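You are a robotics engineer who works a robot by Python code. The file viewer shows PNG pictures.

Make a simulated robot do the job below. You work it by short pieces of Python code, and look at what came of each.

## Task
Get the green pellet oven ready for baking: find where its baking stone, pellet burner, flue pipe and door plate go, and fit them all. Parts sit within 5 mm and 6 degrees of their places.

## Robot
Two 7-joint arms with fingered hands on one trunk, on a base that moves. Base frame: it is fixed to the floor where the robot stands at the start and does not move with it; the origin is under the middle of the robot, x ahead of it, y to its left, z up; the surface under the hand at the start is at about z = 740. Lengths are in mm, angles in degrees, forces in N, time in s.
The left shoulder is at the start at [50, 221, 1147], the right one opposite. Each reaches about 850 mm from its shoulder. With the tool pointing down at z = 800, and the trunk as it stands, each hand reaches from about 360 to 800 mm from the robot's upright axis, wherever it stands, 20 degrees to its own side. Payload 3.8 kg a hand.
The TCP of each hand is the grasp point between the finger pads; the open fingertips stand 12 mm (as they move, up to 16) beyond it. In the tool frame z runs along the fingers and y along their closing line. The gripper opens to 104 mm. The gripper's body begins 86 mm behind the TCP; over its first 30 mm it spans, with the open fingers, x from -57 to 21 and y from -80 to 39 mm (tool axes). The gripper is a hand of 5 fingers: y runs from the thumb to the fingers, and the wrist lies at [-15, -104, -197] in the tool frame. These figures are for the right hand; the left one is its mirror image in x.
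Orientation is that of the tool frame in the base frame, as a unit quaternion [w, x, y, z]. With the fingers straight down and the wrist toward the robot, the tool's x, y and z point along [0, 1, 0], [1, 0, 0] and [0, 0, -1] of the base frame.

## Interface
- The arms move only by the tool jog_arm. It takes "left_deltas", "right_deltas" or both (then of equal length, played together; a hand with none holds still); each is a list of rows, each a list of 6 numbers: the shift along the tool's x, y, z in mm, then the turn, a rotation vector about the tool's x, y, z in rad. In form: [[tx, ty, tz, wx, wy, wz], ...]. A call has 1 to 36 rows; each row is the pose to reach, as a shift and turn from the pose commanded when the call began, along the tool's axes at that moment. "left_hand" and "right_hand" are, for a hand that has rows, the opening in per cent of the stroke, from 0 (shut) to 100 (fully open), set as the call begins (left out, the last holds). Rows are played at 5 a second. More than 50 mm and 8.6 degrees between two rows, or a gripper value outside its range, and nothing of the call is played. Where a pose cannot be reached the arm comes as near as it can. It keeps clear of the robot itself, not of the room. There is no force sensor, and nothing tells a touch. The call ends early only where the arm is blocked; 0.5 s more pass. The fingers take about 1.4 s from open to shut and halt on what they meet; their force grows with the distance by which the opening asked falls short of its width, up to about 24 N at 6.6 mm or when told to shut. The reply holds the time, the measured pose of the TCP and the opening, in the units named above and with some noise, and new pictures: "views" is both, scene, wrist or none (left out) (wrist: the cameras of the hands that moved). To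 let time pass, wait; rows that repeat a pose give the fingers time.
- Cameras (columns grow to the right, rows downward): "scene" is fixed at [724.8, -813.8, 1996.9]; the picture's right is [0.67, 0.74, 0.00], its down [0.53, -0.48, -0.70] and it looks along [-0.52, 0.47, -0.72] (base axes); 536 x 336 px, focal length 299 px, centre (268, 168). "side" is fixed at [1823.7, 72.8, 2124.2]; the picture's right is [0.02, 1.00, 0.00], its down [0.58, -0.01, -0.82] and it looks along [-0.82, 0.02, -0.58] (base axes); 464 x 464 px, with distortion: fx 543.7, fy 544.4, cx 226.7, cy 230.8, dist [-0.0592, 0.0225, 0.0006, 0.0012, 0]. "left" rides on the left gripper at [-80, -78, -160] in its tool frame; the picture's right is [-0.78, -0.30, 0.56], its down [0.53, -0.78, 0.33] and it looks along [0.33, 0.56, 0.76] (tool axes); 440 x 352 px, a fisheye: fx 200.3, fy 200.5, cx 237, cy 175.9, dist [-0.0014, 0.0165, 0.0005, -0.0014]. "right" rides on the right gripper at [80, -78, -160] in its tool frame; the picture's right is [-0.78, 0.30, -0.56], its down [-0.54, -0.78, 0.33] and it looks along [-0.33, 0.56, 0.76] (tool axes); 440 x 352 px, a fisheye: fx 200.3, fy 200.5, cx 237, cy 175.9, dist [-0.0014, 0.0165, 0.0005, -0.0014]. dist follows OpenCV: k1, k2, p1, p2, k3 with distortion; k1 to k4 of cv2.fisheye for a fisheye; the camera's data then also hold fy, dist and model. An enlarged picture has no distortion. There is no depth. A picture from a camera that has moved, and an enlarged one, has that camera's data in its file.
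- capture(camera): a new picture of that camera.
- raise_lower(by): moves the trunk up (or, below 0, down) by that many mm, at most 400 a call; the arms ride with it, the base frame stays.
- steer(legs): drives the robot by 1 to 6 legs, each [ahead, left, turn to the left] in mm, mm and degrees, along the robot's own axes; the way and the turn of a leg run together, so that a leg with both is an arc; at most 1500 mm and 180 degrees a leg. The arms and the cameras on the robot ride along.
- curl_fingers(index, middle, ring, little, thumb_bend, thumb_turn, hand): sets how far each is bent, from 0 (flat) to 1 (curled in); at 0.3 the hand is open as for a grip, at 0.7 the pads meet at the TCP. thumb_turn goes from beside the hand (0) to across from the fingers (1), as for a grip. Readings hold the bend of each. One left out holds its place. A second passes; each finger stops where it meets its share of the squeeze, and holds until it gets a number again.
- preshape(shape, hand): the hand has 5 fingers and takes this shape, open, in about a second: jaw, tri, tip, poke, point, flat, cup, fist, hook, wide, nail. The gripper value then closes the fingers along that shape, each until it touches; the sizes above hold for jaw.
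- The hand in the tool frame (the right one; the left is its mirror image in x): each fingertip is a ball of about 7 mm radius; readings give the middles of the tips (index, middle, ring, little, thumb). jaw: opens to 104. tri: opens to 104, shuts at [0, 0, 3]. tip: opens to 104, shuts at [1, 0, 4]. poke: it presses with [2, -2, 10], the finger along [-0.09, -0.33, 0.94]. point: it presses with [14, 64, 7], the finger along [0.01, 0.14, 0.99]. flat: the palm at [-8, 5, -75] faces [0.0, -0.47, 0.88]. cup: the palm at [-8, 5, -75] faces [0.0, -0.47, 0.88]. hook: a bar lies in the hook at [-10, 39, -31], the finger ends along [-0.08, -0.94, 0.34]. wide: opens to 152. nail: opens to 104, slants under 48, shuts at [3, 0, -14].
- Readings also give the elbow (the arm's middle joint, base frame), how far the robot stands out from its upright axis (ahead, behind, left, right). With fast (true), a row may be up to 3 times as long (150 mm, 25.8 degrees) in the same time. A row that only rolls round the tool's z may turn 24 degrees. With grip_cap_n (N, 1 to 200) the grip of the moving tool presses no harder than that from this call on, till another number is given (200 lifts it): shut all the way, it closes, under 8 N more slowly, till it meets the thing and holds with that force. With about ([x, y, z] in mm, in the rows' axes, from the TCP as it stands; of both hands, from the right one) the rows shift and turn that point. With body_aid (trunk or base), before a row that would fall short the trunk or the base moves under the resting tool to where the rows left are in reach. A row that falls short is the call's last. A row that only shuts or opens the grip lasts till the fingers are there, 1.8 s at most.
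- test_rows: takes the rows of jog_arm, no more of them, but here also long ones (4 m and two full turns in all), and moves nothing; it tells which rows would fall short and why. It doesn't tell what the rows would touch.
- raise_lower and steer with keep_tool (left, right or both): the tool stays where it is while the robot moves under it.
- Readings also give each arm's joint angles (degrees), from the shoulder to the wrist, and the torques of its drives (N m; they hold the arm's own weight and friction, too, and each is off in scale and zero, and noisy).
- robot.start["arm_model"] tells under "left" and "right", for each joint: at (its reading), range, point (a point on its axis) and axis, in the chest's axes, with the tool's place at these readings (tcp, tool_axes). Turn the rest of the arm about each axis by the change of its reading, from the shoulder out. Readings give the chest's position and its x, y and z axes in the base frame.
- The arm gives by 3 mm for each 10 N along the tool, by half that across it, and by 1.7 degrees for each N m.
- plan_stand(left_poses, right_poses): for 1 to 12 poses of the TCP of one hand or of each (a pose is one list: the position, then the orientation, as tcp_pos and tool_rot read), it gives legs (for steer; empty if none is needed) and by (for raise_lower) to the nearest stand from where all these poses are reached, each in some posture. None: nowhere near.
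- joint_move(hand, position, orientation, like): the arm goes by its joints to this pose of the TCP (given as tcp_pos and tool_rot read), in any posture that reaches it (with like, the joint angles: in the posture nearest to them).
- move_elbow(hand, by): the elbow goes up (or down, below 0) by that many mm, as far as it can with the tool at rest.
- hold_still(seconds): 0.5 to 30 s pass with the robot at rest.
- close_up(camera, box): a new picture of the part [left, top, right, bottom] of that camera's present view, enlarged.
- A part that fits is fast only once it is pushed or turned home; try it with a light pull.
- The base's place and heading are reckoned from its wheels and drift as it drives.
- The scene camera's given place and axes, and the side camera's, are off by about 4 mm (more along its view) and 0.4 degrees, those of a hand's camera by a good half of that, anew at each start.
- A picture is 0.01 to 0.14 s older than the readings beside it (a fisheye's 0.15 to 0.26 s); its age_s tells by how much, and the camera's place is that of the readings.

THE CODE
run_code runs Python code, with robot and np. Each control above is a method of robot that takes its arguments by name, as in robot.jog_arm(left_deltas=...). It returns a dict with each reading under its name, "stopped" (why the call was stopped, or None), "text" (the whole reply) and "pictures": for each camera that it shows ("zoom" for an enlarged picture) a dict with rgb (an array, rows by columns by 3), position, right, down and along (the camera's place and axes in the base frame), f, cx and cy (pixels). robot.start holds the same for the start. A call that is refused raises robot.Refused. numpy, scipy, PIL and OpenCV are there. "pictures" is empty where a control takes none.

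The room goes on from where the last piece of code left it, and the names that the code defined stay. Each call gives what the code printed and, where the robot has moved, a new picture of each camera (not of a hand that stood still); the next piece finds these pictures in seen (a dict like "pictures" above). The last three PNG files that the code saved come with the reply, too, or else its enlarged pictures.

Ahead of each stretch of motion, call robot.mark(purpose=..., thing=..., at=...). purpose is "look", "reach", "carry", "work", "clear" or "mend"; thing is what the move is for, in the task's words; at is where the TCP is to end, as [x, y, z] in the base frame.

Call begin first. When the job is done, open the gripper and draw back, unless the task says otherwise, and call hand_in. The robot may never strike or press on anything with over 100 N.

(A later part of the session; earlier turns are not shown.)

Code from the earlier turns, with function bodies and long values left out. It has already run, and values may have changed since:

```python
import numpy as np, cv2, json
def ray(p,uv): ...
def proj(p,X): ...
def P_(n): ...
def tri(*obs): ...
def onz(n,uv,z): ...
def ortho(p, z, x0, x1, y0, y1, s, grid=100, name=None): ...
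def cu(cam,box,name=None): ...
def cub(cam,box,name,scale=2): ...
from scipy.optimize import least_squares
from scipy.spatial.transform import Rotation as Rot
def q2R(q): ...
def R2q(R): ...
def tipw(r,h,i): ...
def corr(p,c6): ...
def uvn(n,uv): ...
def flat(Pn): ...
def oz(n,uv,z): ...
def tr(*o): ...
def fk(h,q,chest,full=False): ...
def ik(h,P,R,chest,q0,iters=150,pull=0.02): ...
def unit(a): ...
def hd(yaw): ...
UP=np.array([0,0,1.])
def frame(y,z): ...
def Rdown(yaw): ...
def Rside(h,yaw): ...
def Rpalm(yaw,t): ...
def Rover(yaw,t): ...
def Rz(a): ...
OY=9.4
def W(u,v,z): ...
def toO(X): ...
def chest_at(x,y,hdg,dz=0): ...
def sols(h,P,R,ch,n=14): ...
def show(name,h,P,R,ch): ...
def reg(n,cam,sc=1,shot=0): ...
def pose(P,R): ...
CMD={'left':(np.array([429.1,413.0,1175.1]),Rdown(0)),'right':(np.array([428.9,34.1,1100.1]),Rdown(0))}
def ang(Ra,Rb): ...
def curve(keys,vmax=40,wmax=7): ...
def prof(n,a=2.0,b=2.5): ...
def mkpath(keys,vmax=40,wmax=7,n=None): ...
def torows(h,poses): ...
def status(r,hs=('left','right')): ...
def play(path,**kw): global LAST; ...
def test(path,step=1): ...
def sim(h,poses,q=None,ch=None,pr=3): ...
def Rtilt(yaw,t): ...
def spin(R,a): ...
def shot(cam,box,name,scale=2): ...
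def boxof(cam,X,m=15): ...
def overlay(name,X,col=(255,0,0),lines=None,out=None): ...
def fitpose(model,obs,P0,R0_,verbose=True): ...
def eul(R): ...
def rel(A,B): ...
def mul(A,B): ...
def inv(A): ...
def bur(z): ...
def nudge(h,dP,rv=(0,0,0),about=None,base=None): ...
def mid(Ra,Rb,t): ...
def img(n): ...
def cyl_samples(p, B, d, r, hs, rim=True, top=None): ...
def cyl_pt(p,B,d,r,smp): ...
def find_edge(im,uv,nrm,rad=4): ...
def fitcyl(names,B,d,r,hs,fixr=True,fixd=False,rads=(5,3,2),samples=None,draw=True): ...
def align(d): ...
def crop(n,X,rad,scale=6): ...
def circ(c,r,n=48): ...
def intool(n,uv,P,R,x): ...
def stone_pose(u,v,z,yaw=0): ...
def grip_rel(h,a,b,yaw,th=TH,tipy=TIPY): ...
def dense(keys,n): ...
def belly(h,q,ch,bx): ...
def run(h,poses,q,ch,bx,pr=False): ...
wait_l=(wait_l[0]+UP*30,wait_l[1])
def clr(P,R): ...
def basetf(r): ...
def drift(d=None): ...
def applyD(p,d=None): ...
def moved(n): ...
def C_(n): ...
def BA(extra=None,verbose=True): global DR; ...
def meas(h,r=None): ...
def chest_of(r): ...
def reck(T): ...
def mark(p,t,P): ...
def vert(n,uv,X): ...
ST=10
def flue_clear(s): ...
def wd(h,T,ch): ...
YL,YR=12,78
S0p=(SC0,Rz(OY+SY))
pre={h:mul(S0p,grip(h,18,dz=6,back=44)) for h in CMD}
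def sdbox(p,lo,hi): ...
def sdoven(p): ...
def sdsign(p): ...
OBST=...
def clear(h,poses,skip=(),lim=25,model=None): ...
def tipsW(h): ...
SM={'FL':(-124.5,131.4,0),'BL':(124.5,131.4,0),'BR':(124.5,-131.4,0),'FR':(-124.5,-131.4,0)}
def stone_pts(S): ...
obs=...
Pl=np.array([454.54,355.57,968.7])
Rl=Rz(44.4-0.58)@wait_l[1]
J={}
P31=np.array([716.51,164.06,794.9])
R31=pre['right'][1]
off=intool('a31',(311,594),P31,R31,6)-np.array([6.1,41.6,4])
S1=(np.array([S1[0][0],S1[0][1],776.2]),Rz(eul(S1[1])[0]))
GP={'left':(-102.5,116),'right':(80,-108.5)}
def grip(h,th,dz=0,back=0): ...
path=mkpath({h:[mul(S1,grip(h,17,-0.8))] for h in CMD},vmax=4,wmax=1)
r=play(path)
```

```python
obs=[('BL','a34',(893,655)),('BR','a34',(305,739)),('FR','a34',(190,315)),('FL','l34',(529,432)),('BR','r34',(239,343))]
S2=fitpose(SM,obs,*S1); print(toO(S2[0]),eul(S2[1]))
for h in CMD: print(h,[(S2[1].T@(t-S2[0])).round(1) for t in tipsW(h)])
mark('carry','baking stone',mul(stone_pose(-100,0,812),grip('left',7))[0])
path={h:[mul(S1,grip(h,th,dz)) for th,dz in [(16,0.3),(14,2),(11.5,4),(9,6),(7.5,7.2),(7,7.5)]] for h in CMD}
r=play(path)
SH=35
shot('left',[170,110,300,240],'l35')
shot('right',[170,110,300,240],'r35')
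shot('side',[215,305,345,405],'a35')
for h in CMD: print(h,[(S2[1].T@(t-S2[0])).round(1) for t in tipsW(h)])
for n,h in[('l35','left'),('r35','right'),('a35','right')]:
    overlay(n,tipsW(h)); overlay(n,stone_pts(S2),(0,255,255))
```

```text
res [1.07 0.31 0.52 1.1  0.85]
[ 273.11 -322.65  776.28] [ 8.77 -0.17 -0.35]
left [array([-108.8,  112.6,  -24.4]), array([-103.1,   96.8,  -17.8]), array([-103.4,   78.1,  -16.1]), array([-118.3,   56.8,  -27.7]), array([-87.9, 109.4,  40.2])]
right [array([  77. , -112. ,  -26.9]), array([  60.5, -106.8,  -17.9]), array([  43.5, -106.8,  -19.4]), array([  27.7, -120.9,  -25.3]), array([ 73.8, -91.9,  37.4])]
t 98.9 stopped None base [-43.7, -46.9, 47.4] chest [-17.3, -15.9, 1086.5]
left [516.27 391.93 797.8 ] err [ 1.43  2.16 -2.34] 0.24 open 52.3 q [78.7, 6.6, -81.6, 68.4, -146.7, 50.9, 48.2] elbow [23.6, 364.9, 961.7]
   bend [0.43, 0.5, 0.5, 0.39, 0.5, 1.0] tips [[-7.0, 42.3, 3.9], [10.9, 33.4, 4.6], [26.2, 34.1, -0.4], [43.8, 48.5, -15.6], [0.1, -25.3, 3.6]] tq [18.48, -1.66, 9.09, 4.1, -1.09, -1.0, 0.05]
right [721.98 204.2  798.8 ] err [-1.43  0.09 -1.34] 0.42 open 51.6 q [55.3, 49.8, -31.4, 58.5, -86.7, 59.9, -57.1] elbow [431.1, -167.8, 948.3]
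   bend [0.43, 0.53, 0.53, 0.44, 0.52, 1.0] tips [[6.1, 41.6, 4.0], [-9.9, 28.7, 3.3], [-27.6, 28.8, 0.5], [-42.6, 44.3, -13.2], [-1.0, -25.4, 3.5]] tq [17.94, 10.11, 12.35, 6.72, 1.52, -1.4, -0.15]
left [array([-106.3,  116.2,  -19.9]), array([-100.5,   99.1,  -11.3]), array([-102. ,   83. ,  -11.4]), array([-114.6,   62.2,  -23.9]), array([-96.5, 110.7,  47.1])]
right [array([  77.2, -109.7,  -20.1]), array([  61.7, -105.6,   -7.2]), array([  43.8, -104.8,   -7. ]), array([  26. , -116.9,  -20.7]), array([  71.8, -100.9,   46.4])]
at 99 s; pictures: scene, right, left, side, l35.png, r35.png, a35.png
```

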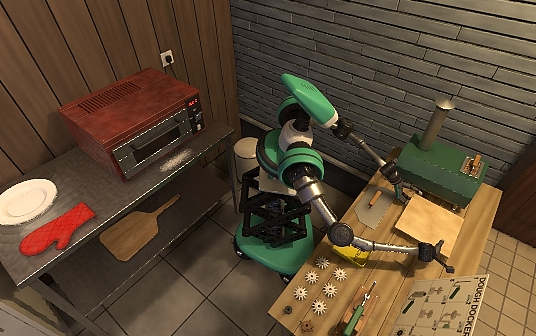

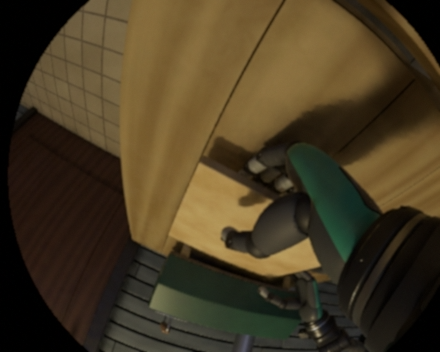

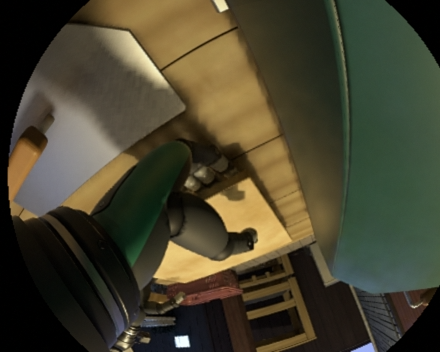

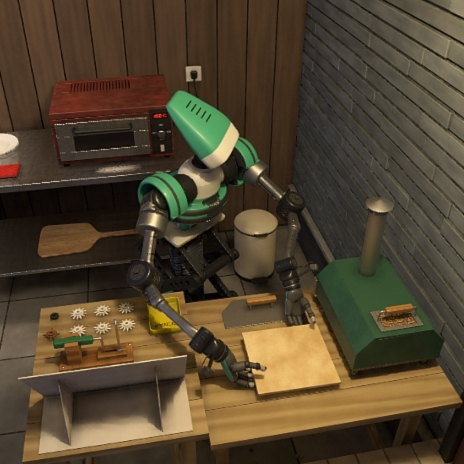

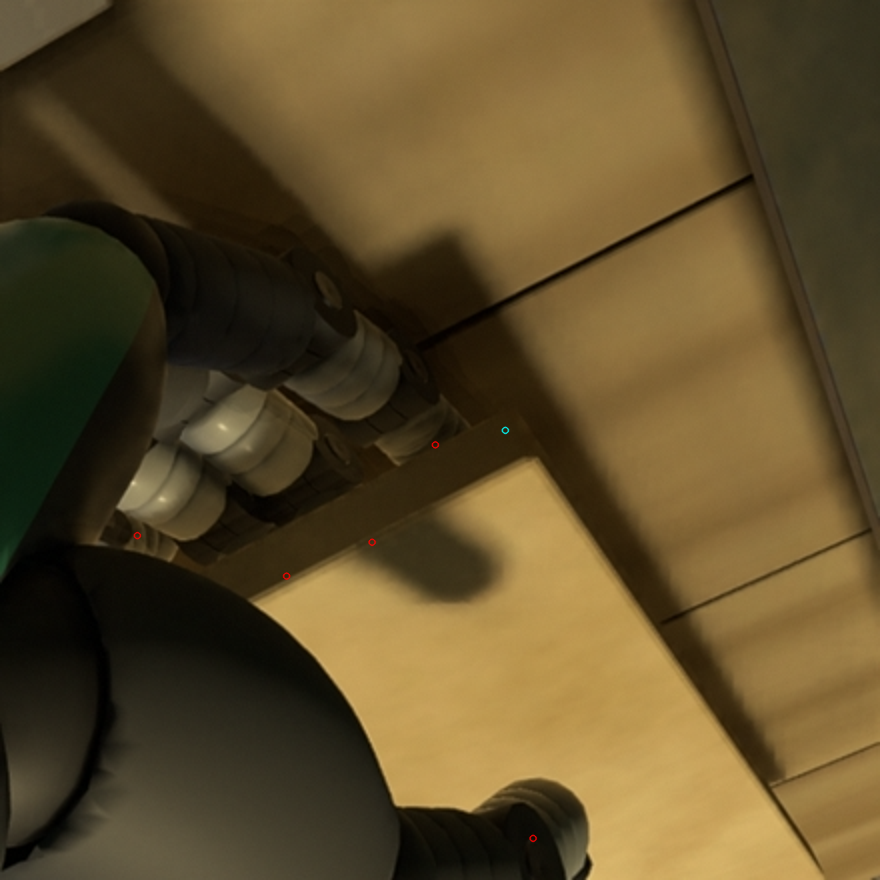

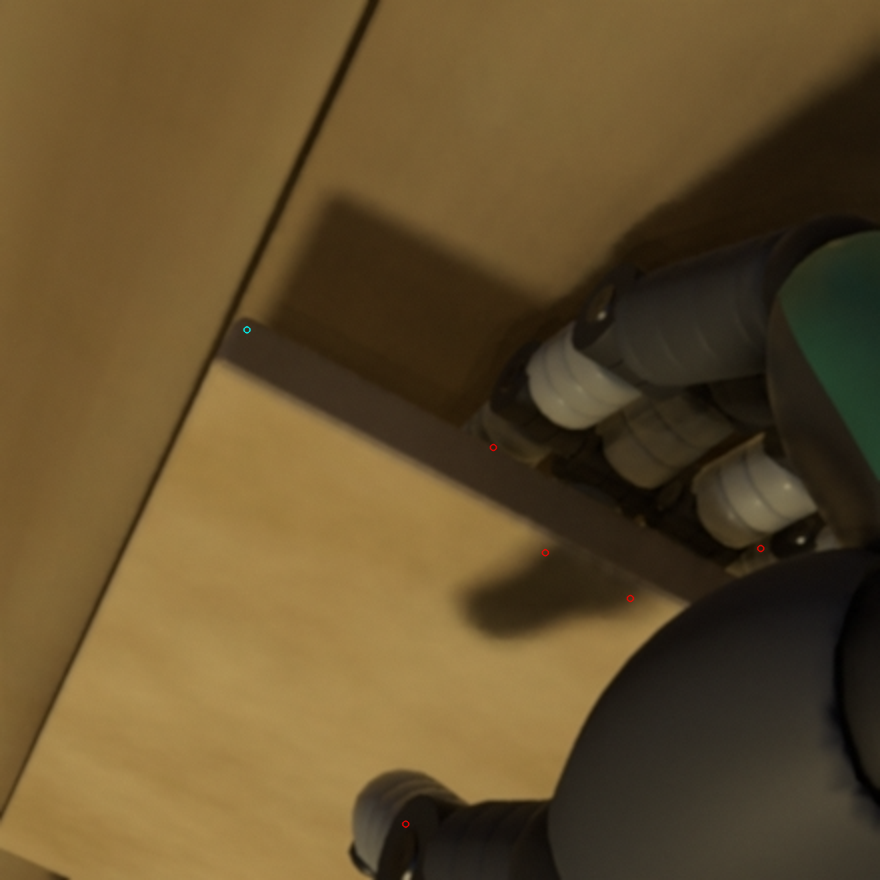

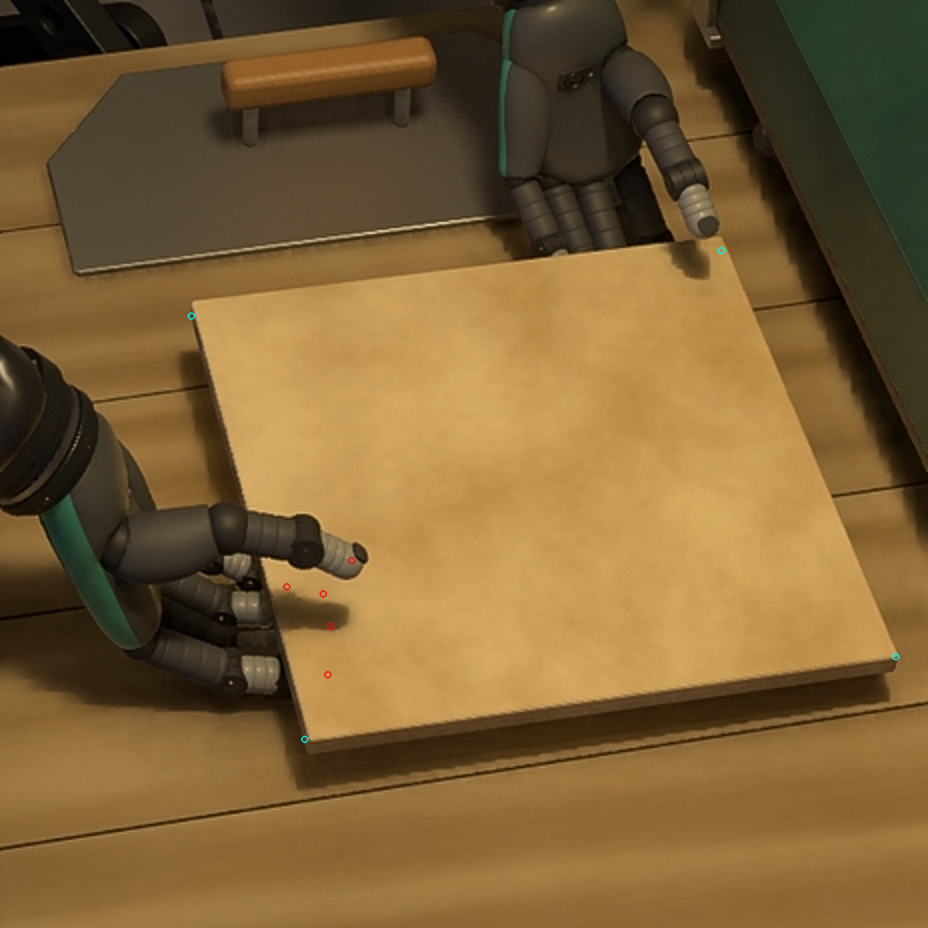

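```python
obs=[('BL','a35',(897,657)),('BR','a35',(309,741)),('FR','a35',(193,302)),('FL','a35',(720,236)),('FL','l35',(535,455)),('BR','r35',(219,359))]
S3=fitpose(SM,obs,*S2); print(toO(S3[0]),eul(S3[1]))
for h in CMD: print(h,[(S3[1].T@(t-S3[0])).round(1) for t in tipsW(h)])
r=robot.curl_fingers(hand='left',index=0.56,middle=0.56,thumb_bend=0.84); LAST=r
r=robot.curl_fingers(hand='right',index=0.59,middle=0.59,thumb_bend=0.82); LAST=r
status(r)
SH=36
shot('left',[170,110,300,240],'l36')
shot('right',[170,110,300,240],'r36')
shot('side',[215,305,345,405],'a36')
for h in CMD: print(h,[(S3[1].T@(t-S3[0])).round(1) for t in tipsW(h)])
for n,h in[('l36','left'),('r36','right'),('a36','right')]:
    overlay(n,tipsW(h)); overlay(n,stone_pts(S3),(0,255,255))
```

```text
res [1.26 1.92 0.55 1.8  2.61 1.79]
[ 273.74 -321.15  781.42] [ 9.27  1.9  -1.31]
left [array([-104.9,  116.1,  -26.9]), array([-99.6,  98.8, -18.4]), array([-101.3,   82.8,  -18.8]), array([-113.6,   62.3,  -32.1]), array([-97.6, 109.4,  40.3])]
right [array([  76.5, -111.5,  -24.4]), array([  60.6, -107.5,  -12. ]), array([  42.7, -106.5,  -12.4]), array([  25.3, -118.2,  -27. ]), array([  68.7, -103.7,   42.1])]
t 102.6 stopped None base [-43.7, -46.9, 47.4] chest [-16.9, -15.9, 1086.5]
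left [516.14 389.03 800.9 ] err [ 1.3  -0.74  0.76] 0.54 open 8.4 q [79.0, 6.7, -81.6, 69.1, -146.3, 51.7, 48.1] elbow [20.9, 359.8, 964.5]
   bend [0.47, 0.47, 0.47, 0.39, 0.82, 1.0] tips [[-6.4, 37.2, 4.8], [10.8, 35.6, 5.2], [28.2, 37.1, 1.6], [43.8, 48.5, -15.6], [-5.3, 16.1, -7.0]] tq [20.16, -3.21, 10.17, 4.52, -1.31, -1.57, 0.09]
right [722.57 203.59 798.6 ] err [-0.83 -0.52 -1.54] 0.56 open 8.3 q [55.5, 49.8, -31.6, 58.3, -86.8, 60.2, -57.2] elbow [431.1, -167.8, 948.3]
   bend [0.5, 0.49, 0.49, 0.42, 0.83, 1.0] tips [[6.0, 32.7, 5.2], [-9.7, 32.1, 7.2], [-26.4, 34.8, -0.2], [-41.9, 44.9, -13.3], [4.1, 12.2, -4.7]] tq [19.04, 8.7, 12.21, 7.5, 1.8, -1.49, -0.16]
left [array([-104.3,  113. ,  -18.9]), array([-100.2,   96.2,  -17.7]), array([-100.2,   78.5,  -19.2]), array([-114.7,   59.6,  -29.2]), array([-113.6,  109.4,    3.2])]
right [array([  76.9, -110.2,  -15.9]), array([  62., -105.,  -16.]), array([  44.1, -109. ,  -18.4]), array([  26.3, -119.6,  -27.6]), array([  72.9, -117.3,    5.4])]
at 103 s; pictures: scene, right, left, side, l36.png, r36.png, a36.png
```

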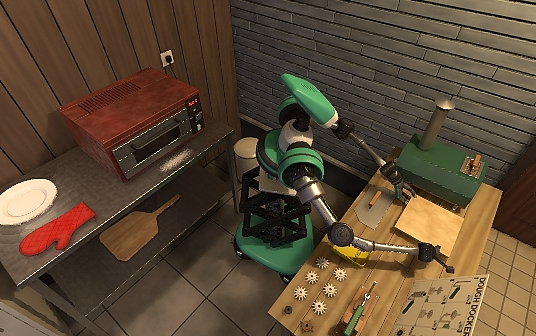

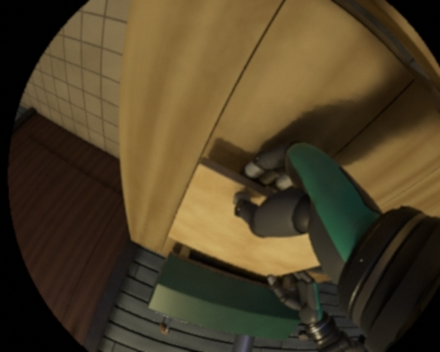

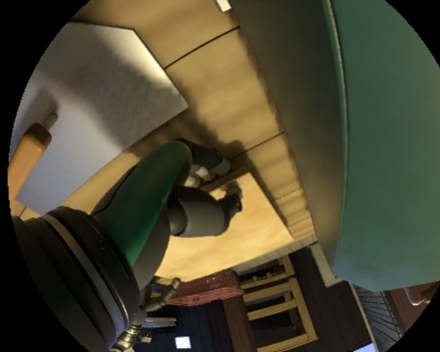

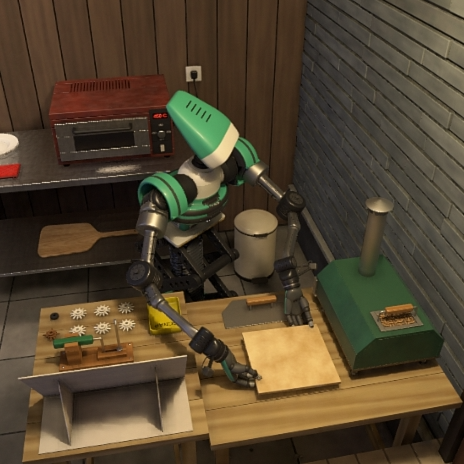

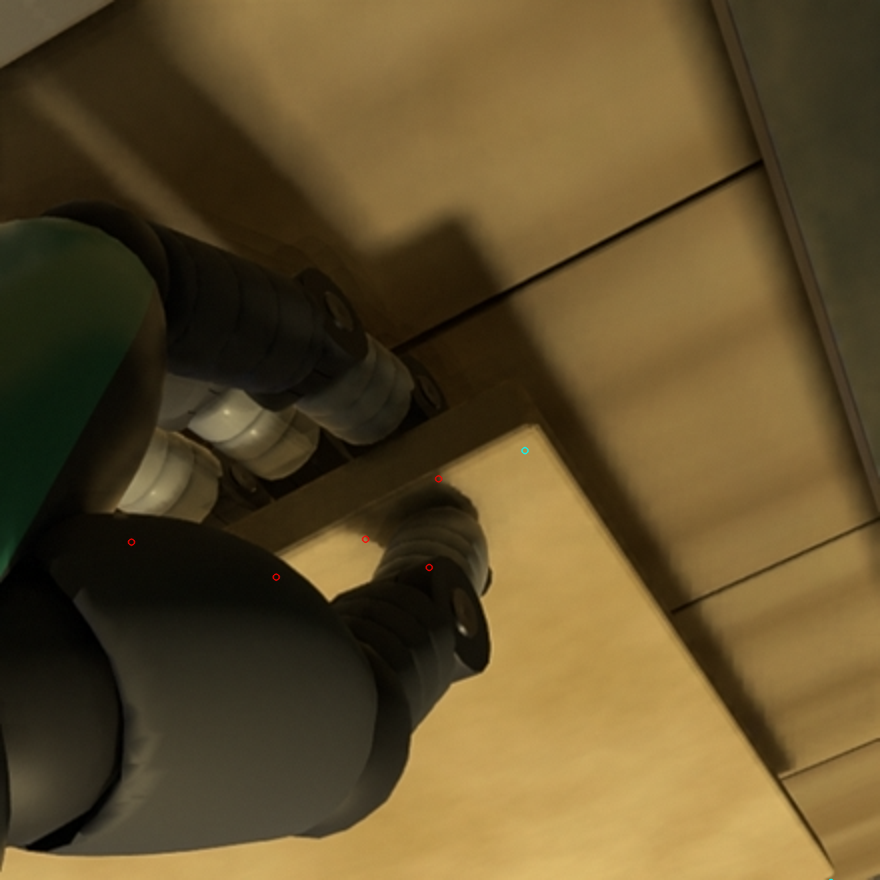

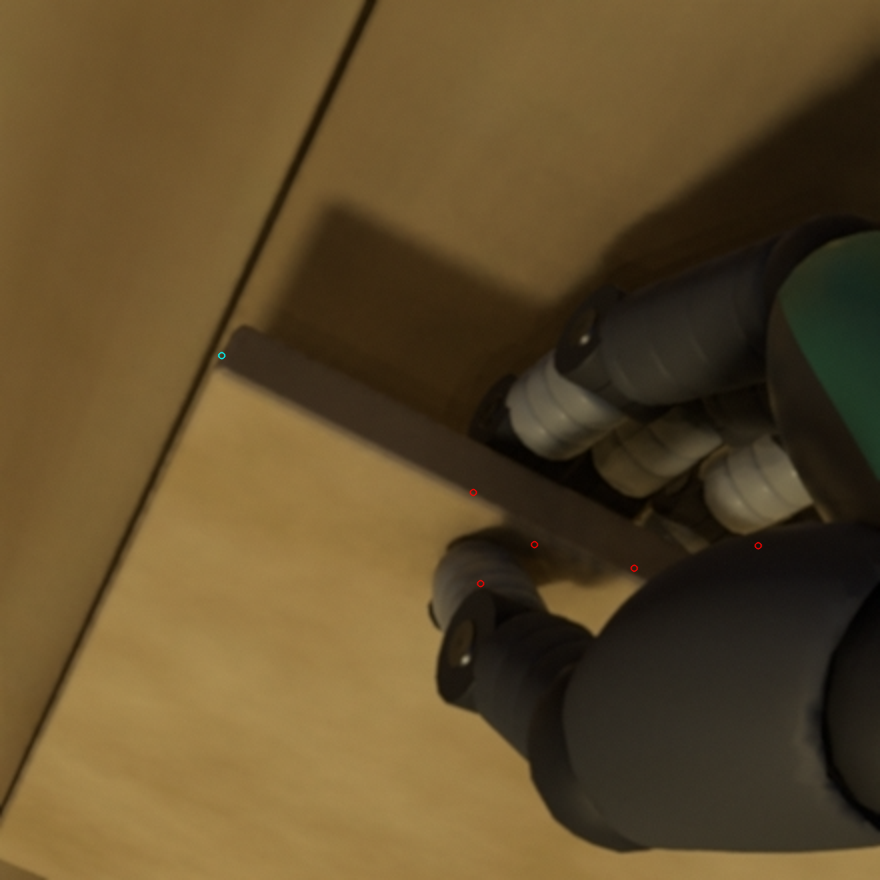

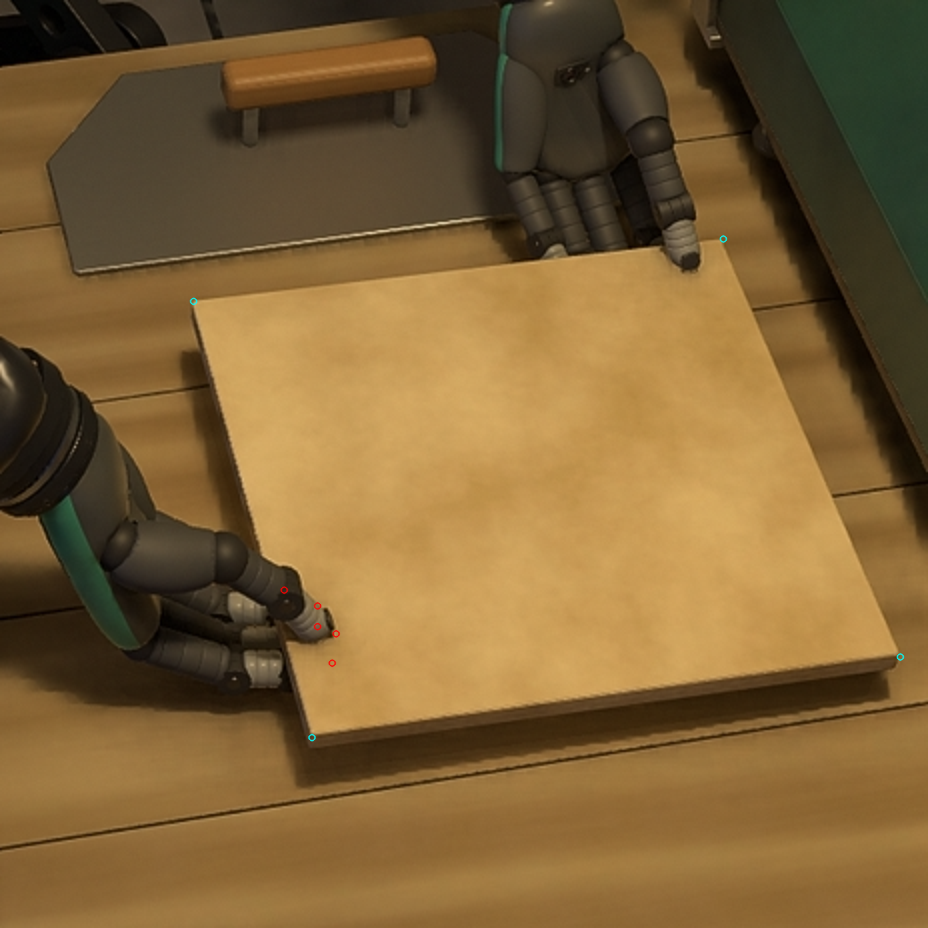

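```python
path=mkpath({h:[nudge(h,UP*25)] for h in CMD},vmax=8)
r=play(path)
SH=37
shot('left',[170,110,300,240],'l37')
shot('right',[170,110,300,240],'r37')
shot('side',[215,295,345,395],'a37')
shot('scene',[380,180,470,265],'c37')
Sx=(S3[0]+UP*25,S3[1])
for n in ['l37','r37','a37','c37']: print(overlay(n,stone_pts(Sx),(0,255,255)).round(0).tolist())
```

```text
t 105.1 stopped None base [-43.7, -46.9, 47.4] chest [-16.9, -16.0, 1086.5]
left [516.05 389.93 827.  ] err [1.21 0.17 1.86] 0.49 open 8.7 q [80.7, 7.9, -80.3, 71.9, -144.7, 54.1, 47.4] elbow [21.8, 367.7, 974.0]
   bend [0.47, 0.47, 0.47, 0.39, 0.82, 1.0] tips [[-6.4, 37.2, 4.8], [10.8, 35.6, 5.2], [28.2, 37.1, 1.6], [43.8, 48.5, -15.6], [-5.1, 15.8, -6.6]] tq [19.78, -1.52, 10.49, 4.39, -1.49, -1.58, 0.1]
right [723.18 203.78 825.7 ] err [-0.23 -0.32  0.56] 0.29 open 8.7 q [56.6, 51.8, -31.3, 61.4, -86.7, 62.1, -54.1] elbow [433.1, -175.8, 958.1]
   bend [0.49, 0.49, 0.49, 0.41, 0.83, 1.0] tips [[6.0, 32.7, 5.2], [-9.7, 32.1, 7.2], [-26.4, 34.8, -0.2], [-41.8, 45.7, -13.8], [4.1, 12.2, -4.7]] tq [18.93, 8.72, 12.94, 7.04, 1.84, -1.84, -0.21]
[[527.0, 444.0], [830.0, 873.0], [93.0, 1185.0], [-767.0, 1100.0]]
[[678.0, 1140.0], [-11.0, 840.0], [220.0, 350.0], [1474.0, 1002.0]]
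[[728.0, 272.0], [907.0, 690.0], [313.0, 771.0], [194.0, 335.0]]
[[465.0, 82.0], [869.0, 285.0], [748.0, 591.0], [310.0, 343.0]]
at 105 s; pictures: scene, right, left, side, r37.png, a37.png, c37.png
```

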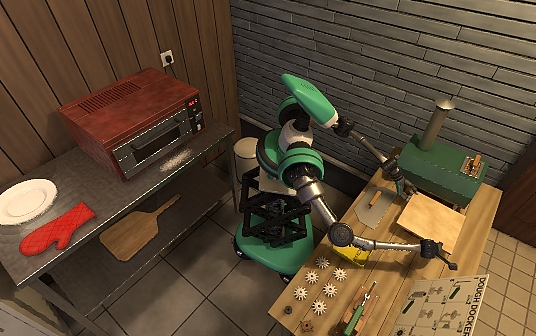

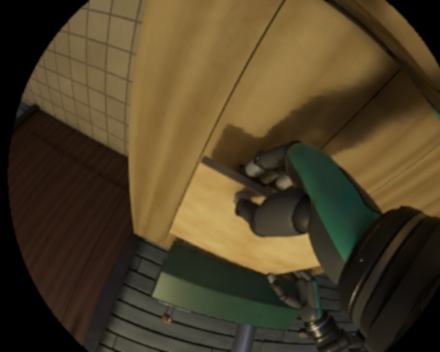

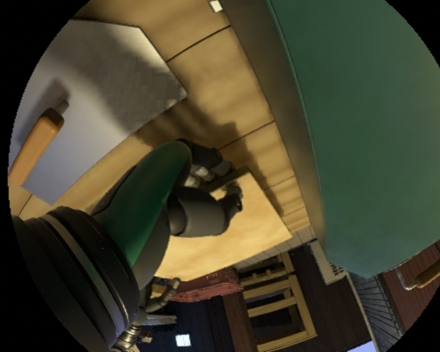

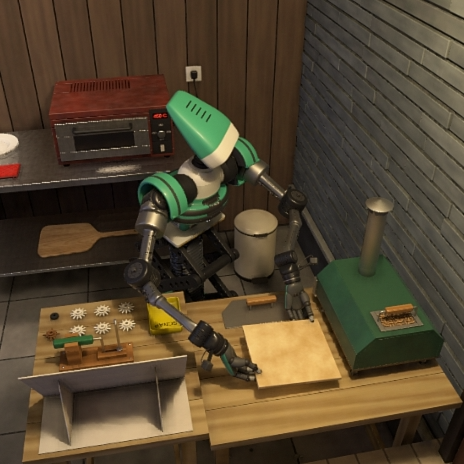

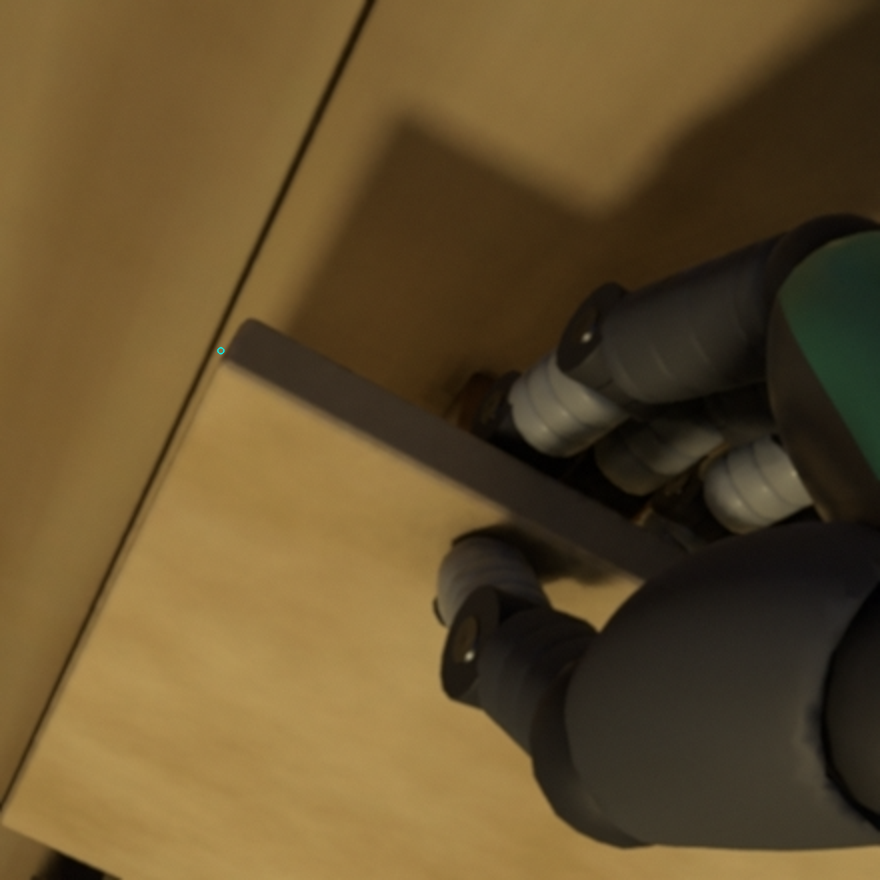

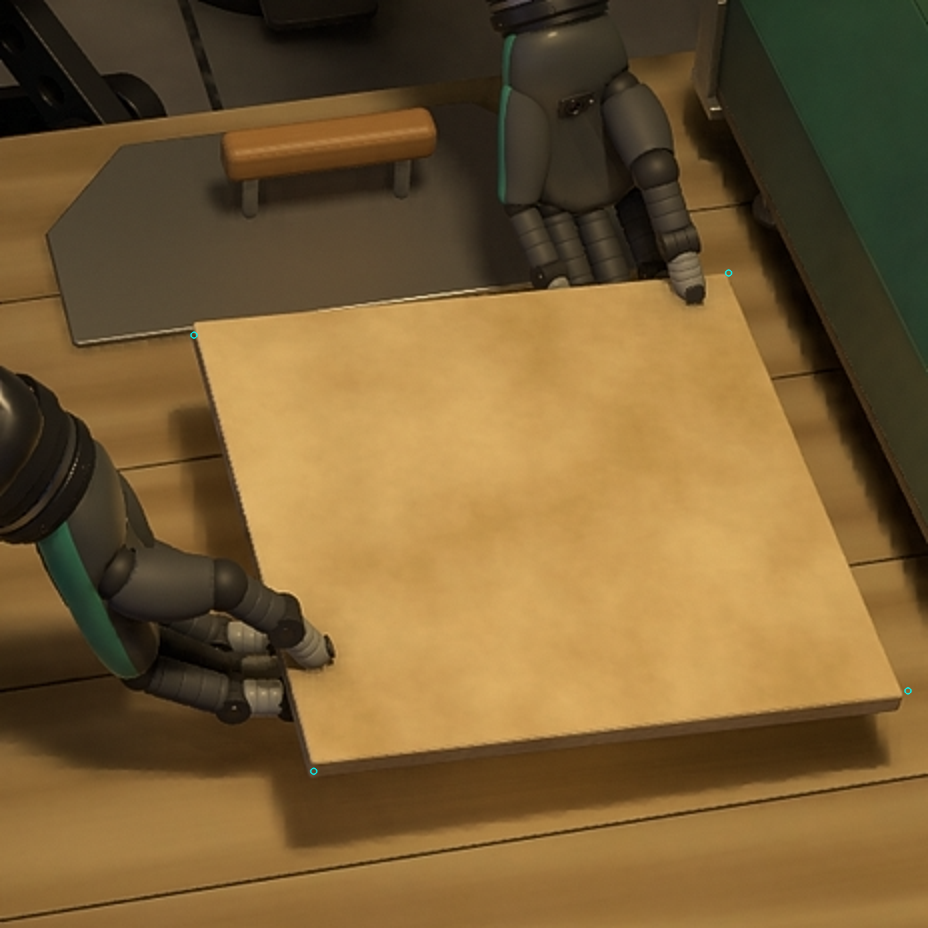

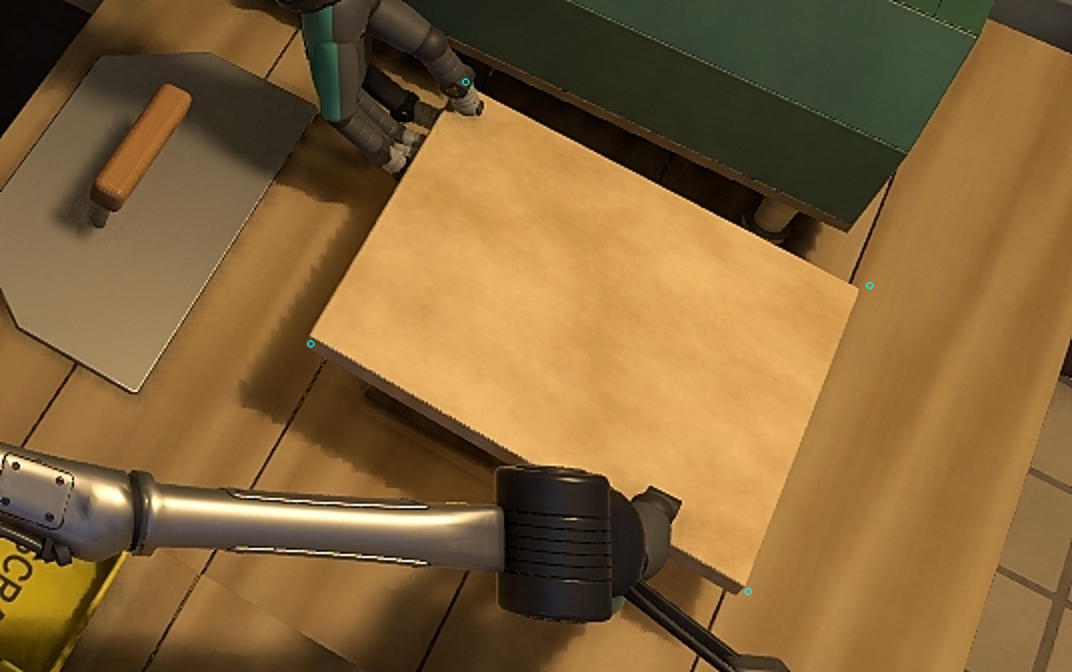

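```python
obs=[('BL','a37',(901,697)),('BR','a37',(312,764)),('FR','a37',(195,323)),('FL','a37',(726,273)),('BL','c37',(858,290)),('FR','c37',(311,335)),('BR','c37',(742,587)),('BR','r37',(222,357)),('BL','r37',(2,822))]
S4=fitpose(SM,obs,*Sx); print(toO(S4[0]),eul(S4[1]))
def fitedges(segs,names,T,rads=(6,3,2),step=12,verbose=True,gmin=3,draw=True,lock=None):
    P,R=T; smp=[]
    for a,b in segs:
        a=np.array(a,float); b=np.array(b,float); L=np.linalg.norm(b-a)
        for t in np.arange(6,L-3,step): smp.append((a+(b-a)*t/L,(b-a)/L))
    X=np.array([s[0] for s in smp]); Tn=np.array([s[1] for s in smp])
    for rad in rads:
        E=[]
        for n in names:
            p=C_(n); im=img(n); H,Wd=im.shape[:2]
            uv=proj(p,P+X@R.T); uv2=proj(p,P+(X+Tn)@R.T); dep=(P+X@R.T-p['position'])@p['along']
            ii=[];ee=[];nn=[];ww=[]
            for i in range(len(X)):
                if dep[i]<20 or not(8<uv[i,0]<Wd-8 and 8<uv[i,1]<H-8): continue
                t=unit(uv2[i]-uv[i]); nr=np.array([-t[1],t[0]]); e,g=find_edge(im,uv[i],nr,rad)
                if g>gmin: ii.append(i); ee.append(e); nn.append(nr); ww.append(dep[i]/p['f'])
            if ii: E.append((n,p,np.array(ii),np.array(ee),np.array(nn),np.array(ww)))
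        def f(x):
            RR=Rot.from_rotvec(x[3:]/150).as_matrix()@R
            return np.concatenate([((e-proj(p,P+x[:3]+X[i]@RR.T))*nr).sum(1)*w for n,p,i,e,nr,w in E]+[x*0.02])
        s=least_squares(f,np.zeros(6),loss='cauchy',f_scale=0.5); P=P+s.x[:3]; R=Rot.from_rotvec(s.x[3:]/150).as_matrix()@R
    if verbose: print('n',len(s.fun),'med',np.median(np.abs(s.fun)).round(2),toO(P),'yaw,pitch,roll',eul(Rz(-OY)@R))
    if draw:
        for n in names: overlay(n,P+X@R.T)
    return P,R
SSEG=[(SM[a],SM[b]) for a,b in[('FL','BL'),('BL','BR'),('BR','FR'),('FR','FL')]]
S4=fitedges(SSEG,['a37','c37','r37'],S4,rads=(3,2),draw=False)
r=robot.hold_still(seconds=2); LAST=r; status(r)
SH=38
shot('right',[170,110,300,240],'r38'); shot('side',[215,295,345,395],'a38'); shot('scene',[380,180,470,265],'c38')
S5=fitedges(SSEG,['a38','c38','r38'],S4,rads=(5,3,2))
for h in CMD: print(h,[(S5[1].T@(t-S5[0])).round(1) for t in tipsW(h)])
```

```text
res [0.71 0.36 0.68 0.31 1.09 0.36 1.22 1.46 1.02]
[ 271.76 -321.24  806.04] [ 9.13  3.   -3.09]
n 189 med 0.31 [ 271.19 -321.27  806.05] yaw,pitch,roll [-0.24  2.91 -3.03]
t 107.1 stopped None base [-43.7, -46.9, 47.4] chest [-16.8, -15.9, 1086.5]
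left [515.95 390.13 826.9 ] err [1.11 0.37 1.76] 0.43 open 8.7 q [80.7, 7.9, -80.3, 71.9, -144.7, 54.1, 47.4] elbow [21.8, 367.7, 974.0]
   bend [0.47, 0.47, 0.47, 0.39, 0.82, 1.0] tips [[-6.4, 37.2, 4.8], [10.8, 35.6, 5.2], [28.2, 37.1, 1.6], [43.8, 48.5, -15.6], [-5.1, 15.8, -6.6]] tq [19.99, -2.19, 10.81, 4.26, -1.38, -1.56, 0.07]
right [723.08 204.08 825.5 ] err [-0.33 -0.02  0.36] 0.29 open 8.7 q [56.6, 51.8, -31.4, 61.4, -86.7, 62.1, -54.2] elbow [433.1, -175.8, 958.1]
   bend [0.49, 0.49, 0.49, 0.41, 0.83, 1.0] tips [[6.0, 32.7, 5.2], [-9.7, 32.1, 7.2], [-26.4, 34.8, -0.2], [-42.1, 47.1, -14.9], [4.1, 12.2, -4.7]] tq [18.76, 9.06, 13.61, 7.36, 1.88, -1.77, -0.17]
n 189 med 0.29 [ 271.17 -320.91  805.76] yaw,pitch,roll [-0.22  2.98 -3.15]
left [array([-101.5,  114.1,  -15.4]), array([-97.4,  97.3, -14.6]), array([-97.4,  79.6, -16.6]), array([-111.7,   61. ,  -27.5]), array([-110.8,  109.8,    6.6])]
right [array([  80.3, -109.4,  -15.2]), array([  65.3, -104.1,  -15.4]), array([  47.5, -108. ,  -18.2]), array([  29.4, -119.9,  -30.2]), array([  75.8, -117.3,    5.7])]
at 107 s; pictures: scene, side, a38.png, c38.png, r38.png
```

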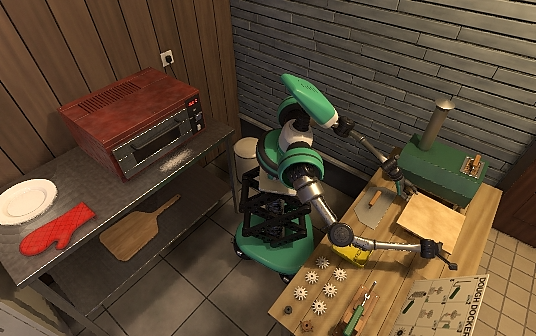

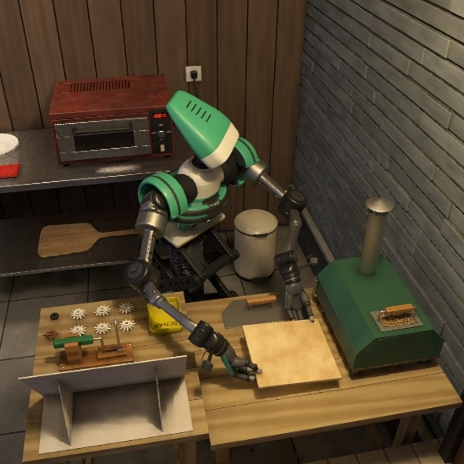

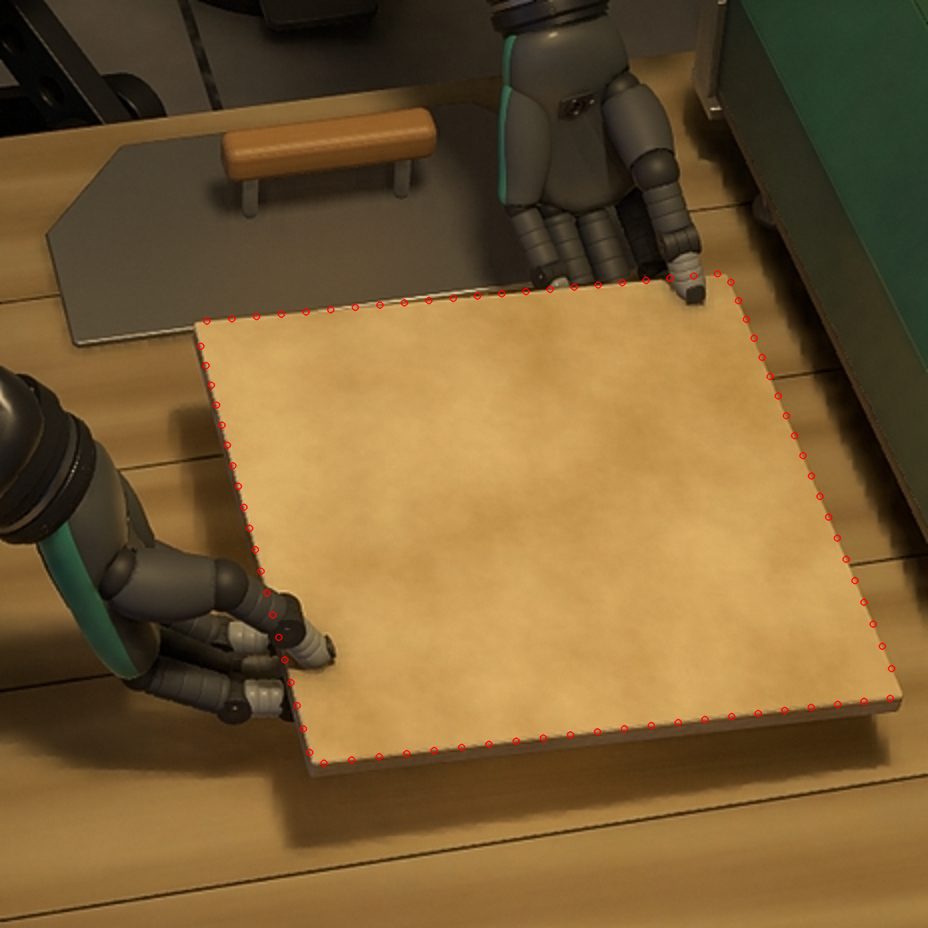

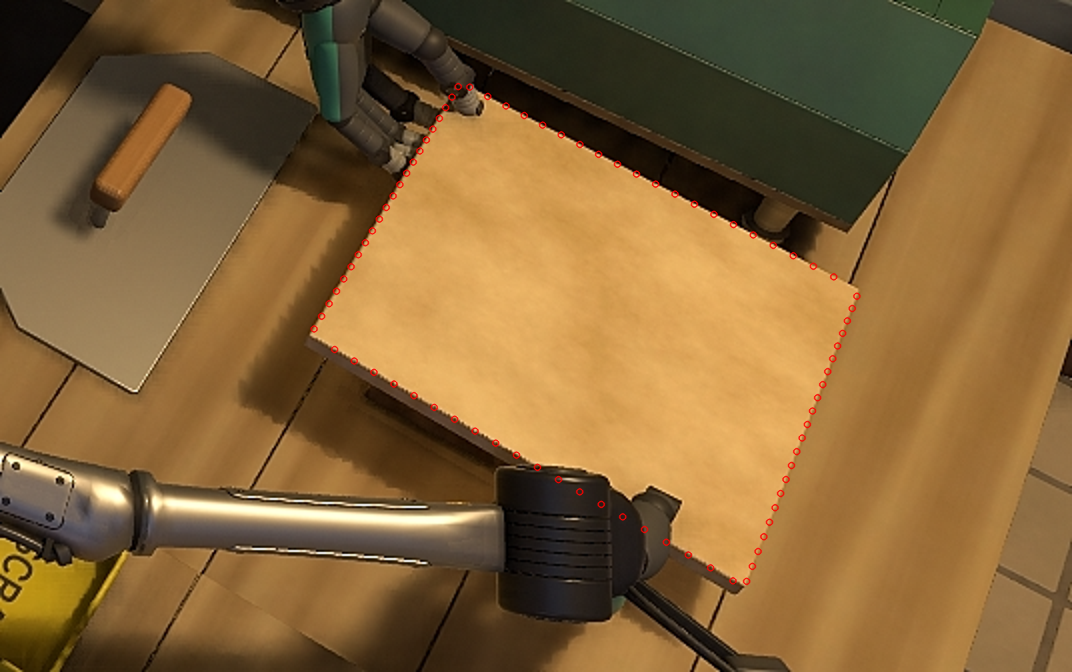

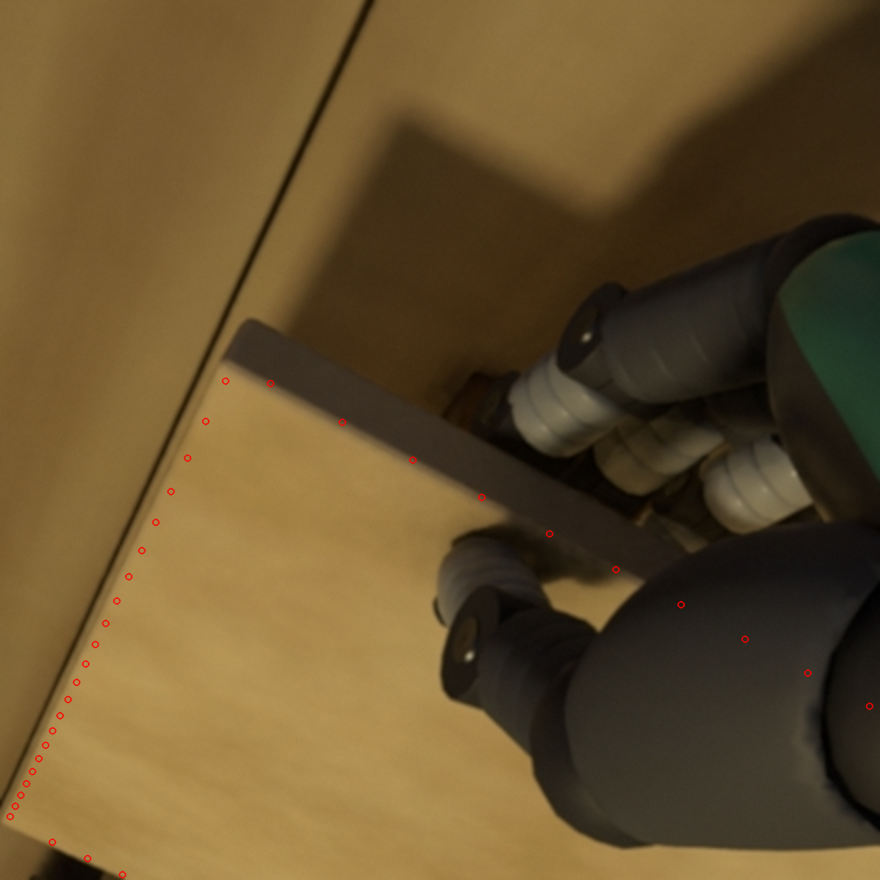

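```python
GS={h:rel(S5,CMD[h]) for h in CMD}
def spose(u,v,z,yaw=0,pitch=2,roll=0): return W(u,v,z),Rz(OY)@Rot.from_euler('ZYX',[yaw,pitch,roll],degrees=True).as_matrix()
def spath(S,keys,vmax=25,wmax=2):
    L,c=curve([S]+keys,vmax,wmax); n=1
    while prof(n,3,3)[1]<L: n+=1
    ps=[c(t) for t in prof(n,3,3)[0]]
    return ps,{h:[mul(s,GS[h]) for s in ps] for h in GS}
k1=[spose(235,-325,880,0,2.6,-2),spose(150,-295,945,0,2.2,-.6),spose(70,-258,962)]
k2=[spose(-55,-208,963),spose(-130,-120,960),spose(-170,-20,925),spose(-178,0,845)]
ps,pa=spath(S5,k1+k2+[spose(-110,0,812)])
print(len(ps),[int(flue_clear(s)) for s in ps]); test({h:pa[h][1::2] for h in pa})
for h in pa: sim(h,pa[h],pr=6); clear(h,pa[h][:-4])
def sclear(ps):
    out=[]
    for P,R in ps:
        pts=[toO(P+R@np.array([a,b,-10])) for a in np.linspace(-124.5,124.5,14) for b in np.linspace(-131.4,131.4,14)]
        out.append(int(min(min(OBST[k](p) for k in('oven','guide','sill','handle')) for p in pts)))
    return out
print(sclear(ps))
```

```text
36 [170, 170, 170, 168, 164, 157, 151, 143, 135, 126, 116, 106, 95, 86, 78, 70, 61, 51, 41, 34, 32, 38, 50, 62, 71, 80, 87, 94, 98, 100, 102, 93, 72, 51, 38, 34]
every row is in reach
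left fingertips at the last pose, as now bent (base frame): [[76.0, 651.0, 799.0], [83.0, 636.0, 800.0], [85.0, 618.0, 798.0], [75.0, 598.0, 787.0], [67.0, 647.0, 821.0]]
right fingertips at the last pose, as now bent (base frame): [[294.0, 464.0, 794.0], [277.0, 467.0, 795.0], [260.0, 460.0, 792.0], [245.0, 446.0, 781.0], [291.0, 456.0, 816.0]]
0 [514. 389. 830.] [  89.    9.  -92.   73. -139.   50.   56.] [  32.  382. 1008.] 
6 [441. 384. 939.] [ 111.   23. -102.   99. -127.   56.   66.] [ -24.  425. 1114.] 
12 [307. 417. 985.] [ 114.   51.  -96.  126. -124.   61.   60.] [-164.  454. 1116.] 
18 [164. 451. 986.] [ 103.   86.  -83.  143. -115.   56.   40.] [-329.  397. 1082.] ('SHORT', 7, 1)
19 [143. 464. 986.] [  99.   92.  -79.  143. -111.   53.   34.] [-351.  378. 1083.] ('SHORT', 8, 1)
24 [ 62. 556. 977.] [ 94. 106. -78. 132. -89.  43.   0.] [-398.  320. 1094.] 
30 [ 19. 630. 877.] [ 83. 103. -86. 114. -75.  27. -27.] [-387.  337. 1093.] 
35 [ 86. 643. 835.] [ 75.  89. -81. 107. -91.  24. -11.] [-341.  386. 1065.] 
left {}
0 [722. 203. 830.] [ 57.  53. -32.  62. -86.  62. -54.] [ 438. -180.  958.] 
6 [650. 199. 934.] [ 53.  69. -32.  91. -81.  59. -34.] [ 434. -250. 1003.] 
12 [516. 232. 977.] [ 54.  76. -35. 119. -92.  53.  -4.] [ 429. -274. 1030.] 
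18 [373. 266. 978.] [  62.   65.  -44.  138. -117.   63.   27.] [ 443. -224. 1000.] 
24 [271. 370. 968.] [  86.   37.  -73.  128. -133.   70.   49.] [ 451.  -68. 1013.] 
30 [228. 445. 868.] [ 102.   20. -104.  110. -144.   52.   73.] [ 420.   20. 1064.] 
35 [295. 458. 827.] [  94.   25. -102.  101. -145.   43.   62.] [ 431.   -7. 1027.] 
right {}
[42, 44, 46, 47, 45, 40, 46, 49, 51, 49, 46, 41, 35, 28, 22, 18, 18, 18, 18, 18, 17, 17, 16, 19, 25, 32, 39, 46, 41, 37, 38, 30, 9, 0, -4, -3]
at 107 s; pictures: scene, side
```

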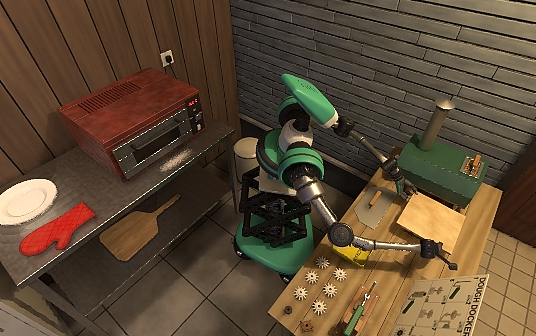

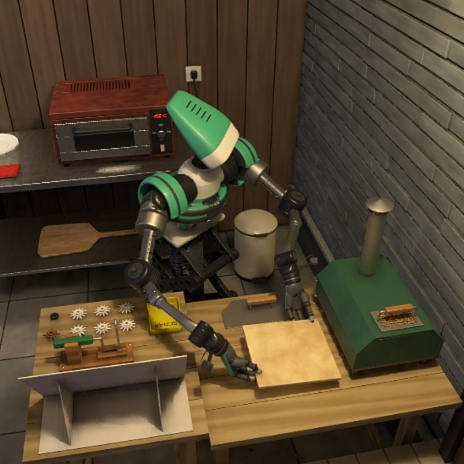

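```python
k1=[spose(235,-325,885,0,2.6,-2),spose(155,-295,955,-1,2.2,-.6),spose(75,-258,990,-2)]
k2=[spose(-55,-200,1005,-5),spose(-128,-112,995,-5),spose(-170,-15,935,-1.5),spose(-178,0,845)]
ps,pa=spath(S5,k1+k2)
print(len(ps),[int(flue_clear(s)) for s in ps]); test(pa); c=chest_of(LAST)
print([round(min(wd(h,T,c) for T in pa[h])) for h in pa]); print(sclear(ps))
for h in pa:
    Q,e,b=run(h,pa[h],LAST[h+'_joint angles'],c,np.array([-43,-47,0])); print(Q.min(0).round(0),Q.max(0).round(0),e,b); clear(h,pa[h])
```

```text
34 [170, 171, 170, 168, 164, 158, 151, 143, 135, 126, 117, 108, 98, 89, 81, 74, 67, 59, 49, 37, 27, 24, 31, 44, 57, 69, 79, 87, 94, 98, 100, 101, 102, 102]
every row is in reach
left fingertips at the last pose, as now bent (base frame): [[9.0, 640.0, 832.0], [16.0, 624.0, 833.0], [18.0, 607.0, 831.0], [8.0, 586.0, 820.0], [0.0, 635.0, 854.0]]
right fingertips at the last pose, as now bent (base frame): [[227.0, 453.0, 827.0], [210.0, 455.0, 828.0], [193.0, 449.0, 825.0], [178.0, 434.0, 814.0], [224.0, 444.0, 848.0]]
[286, 271]
[42, 44, 46, 47, 45, 42, 49, 54, 57, 59, 60, 60, 56, 52, 52, 55, 58, 59, 60, 60, 58, 56, 53, 49, 43, 38, 34, 36, 43, 45, 37, 38, 38, 39]
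[  82.    9. -102.   73. -139.   26.  -28.] [116. 104. -78. 137. -74.  61.  66.] 0.082591581038414 427.43540935697894
left {}
[  54.   19. -108.   62. -145.   50.  -54.] [105.  76. -32. 140. -81.  77.  76.] 0.012070327273814277 349.914410074293
right {}
at 107 s; pictures: scene, side
```

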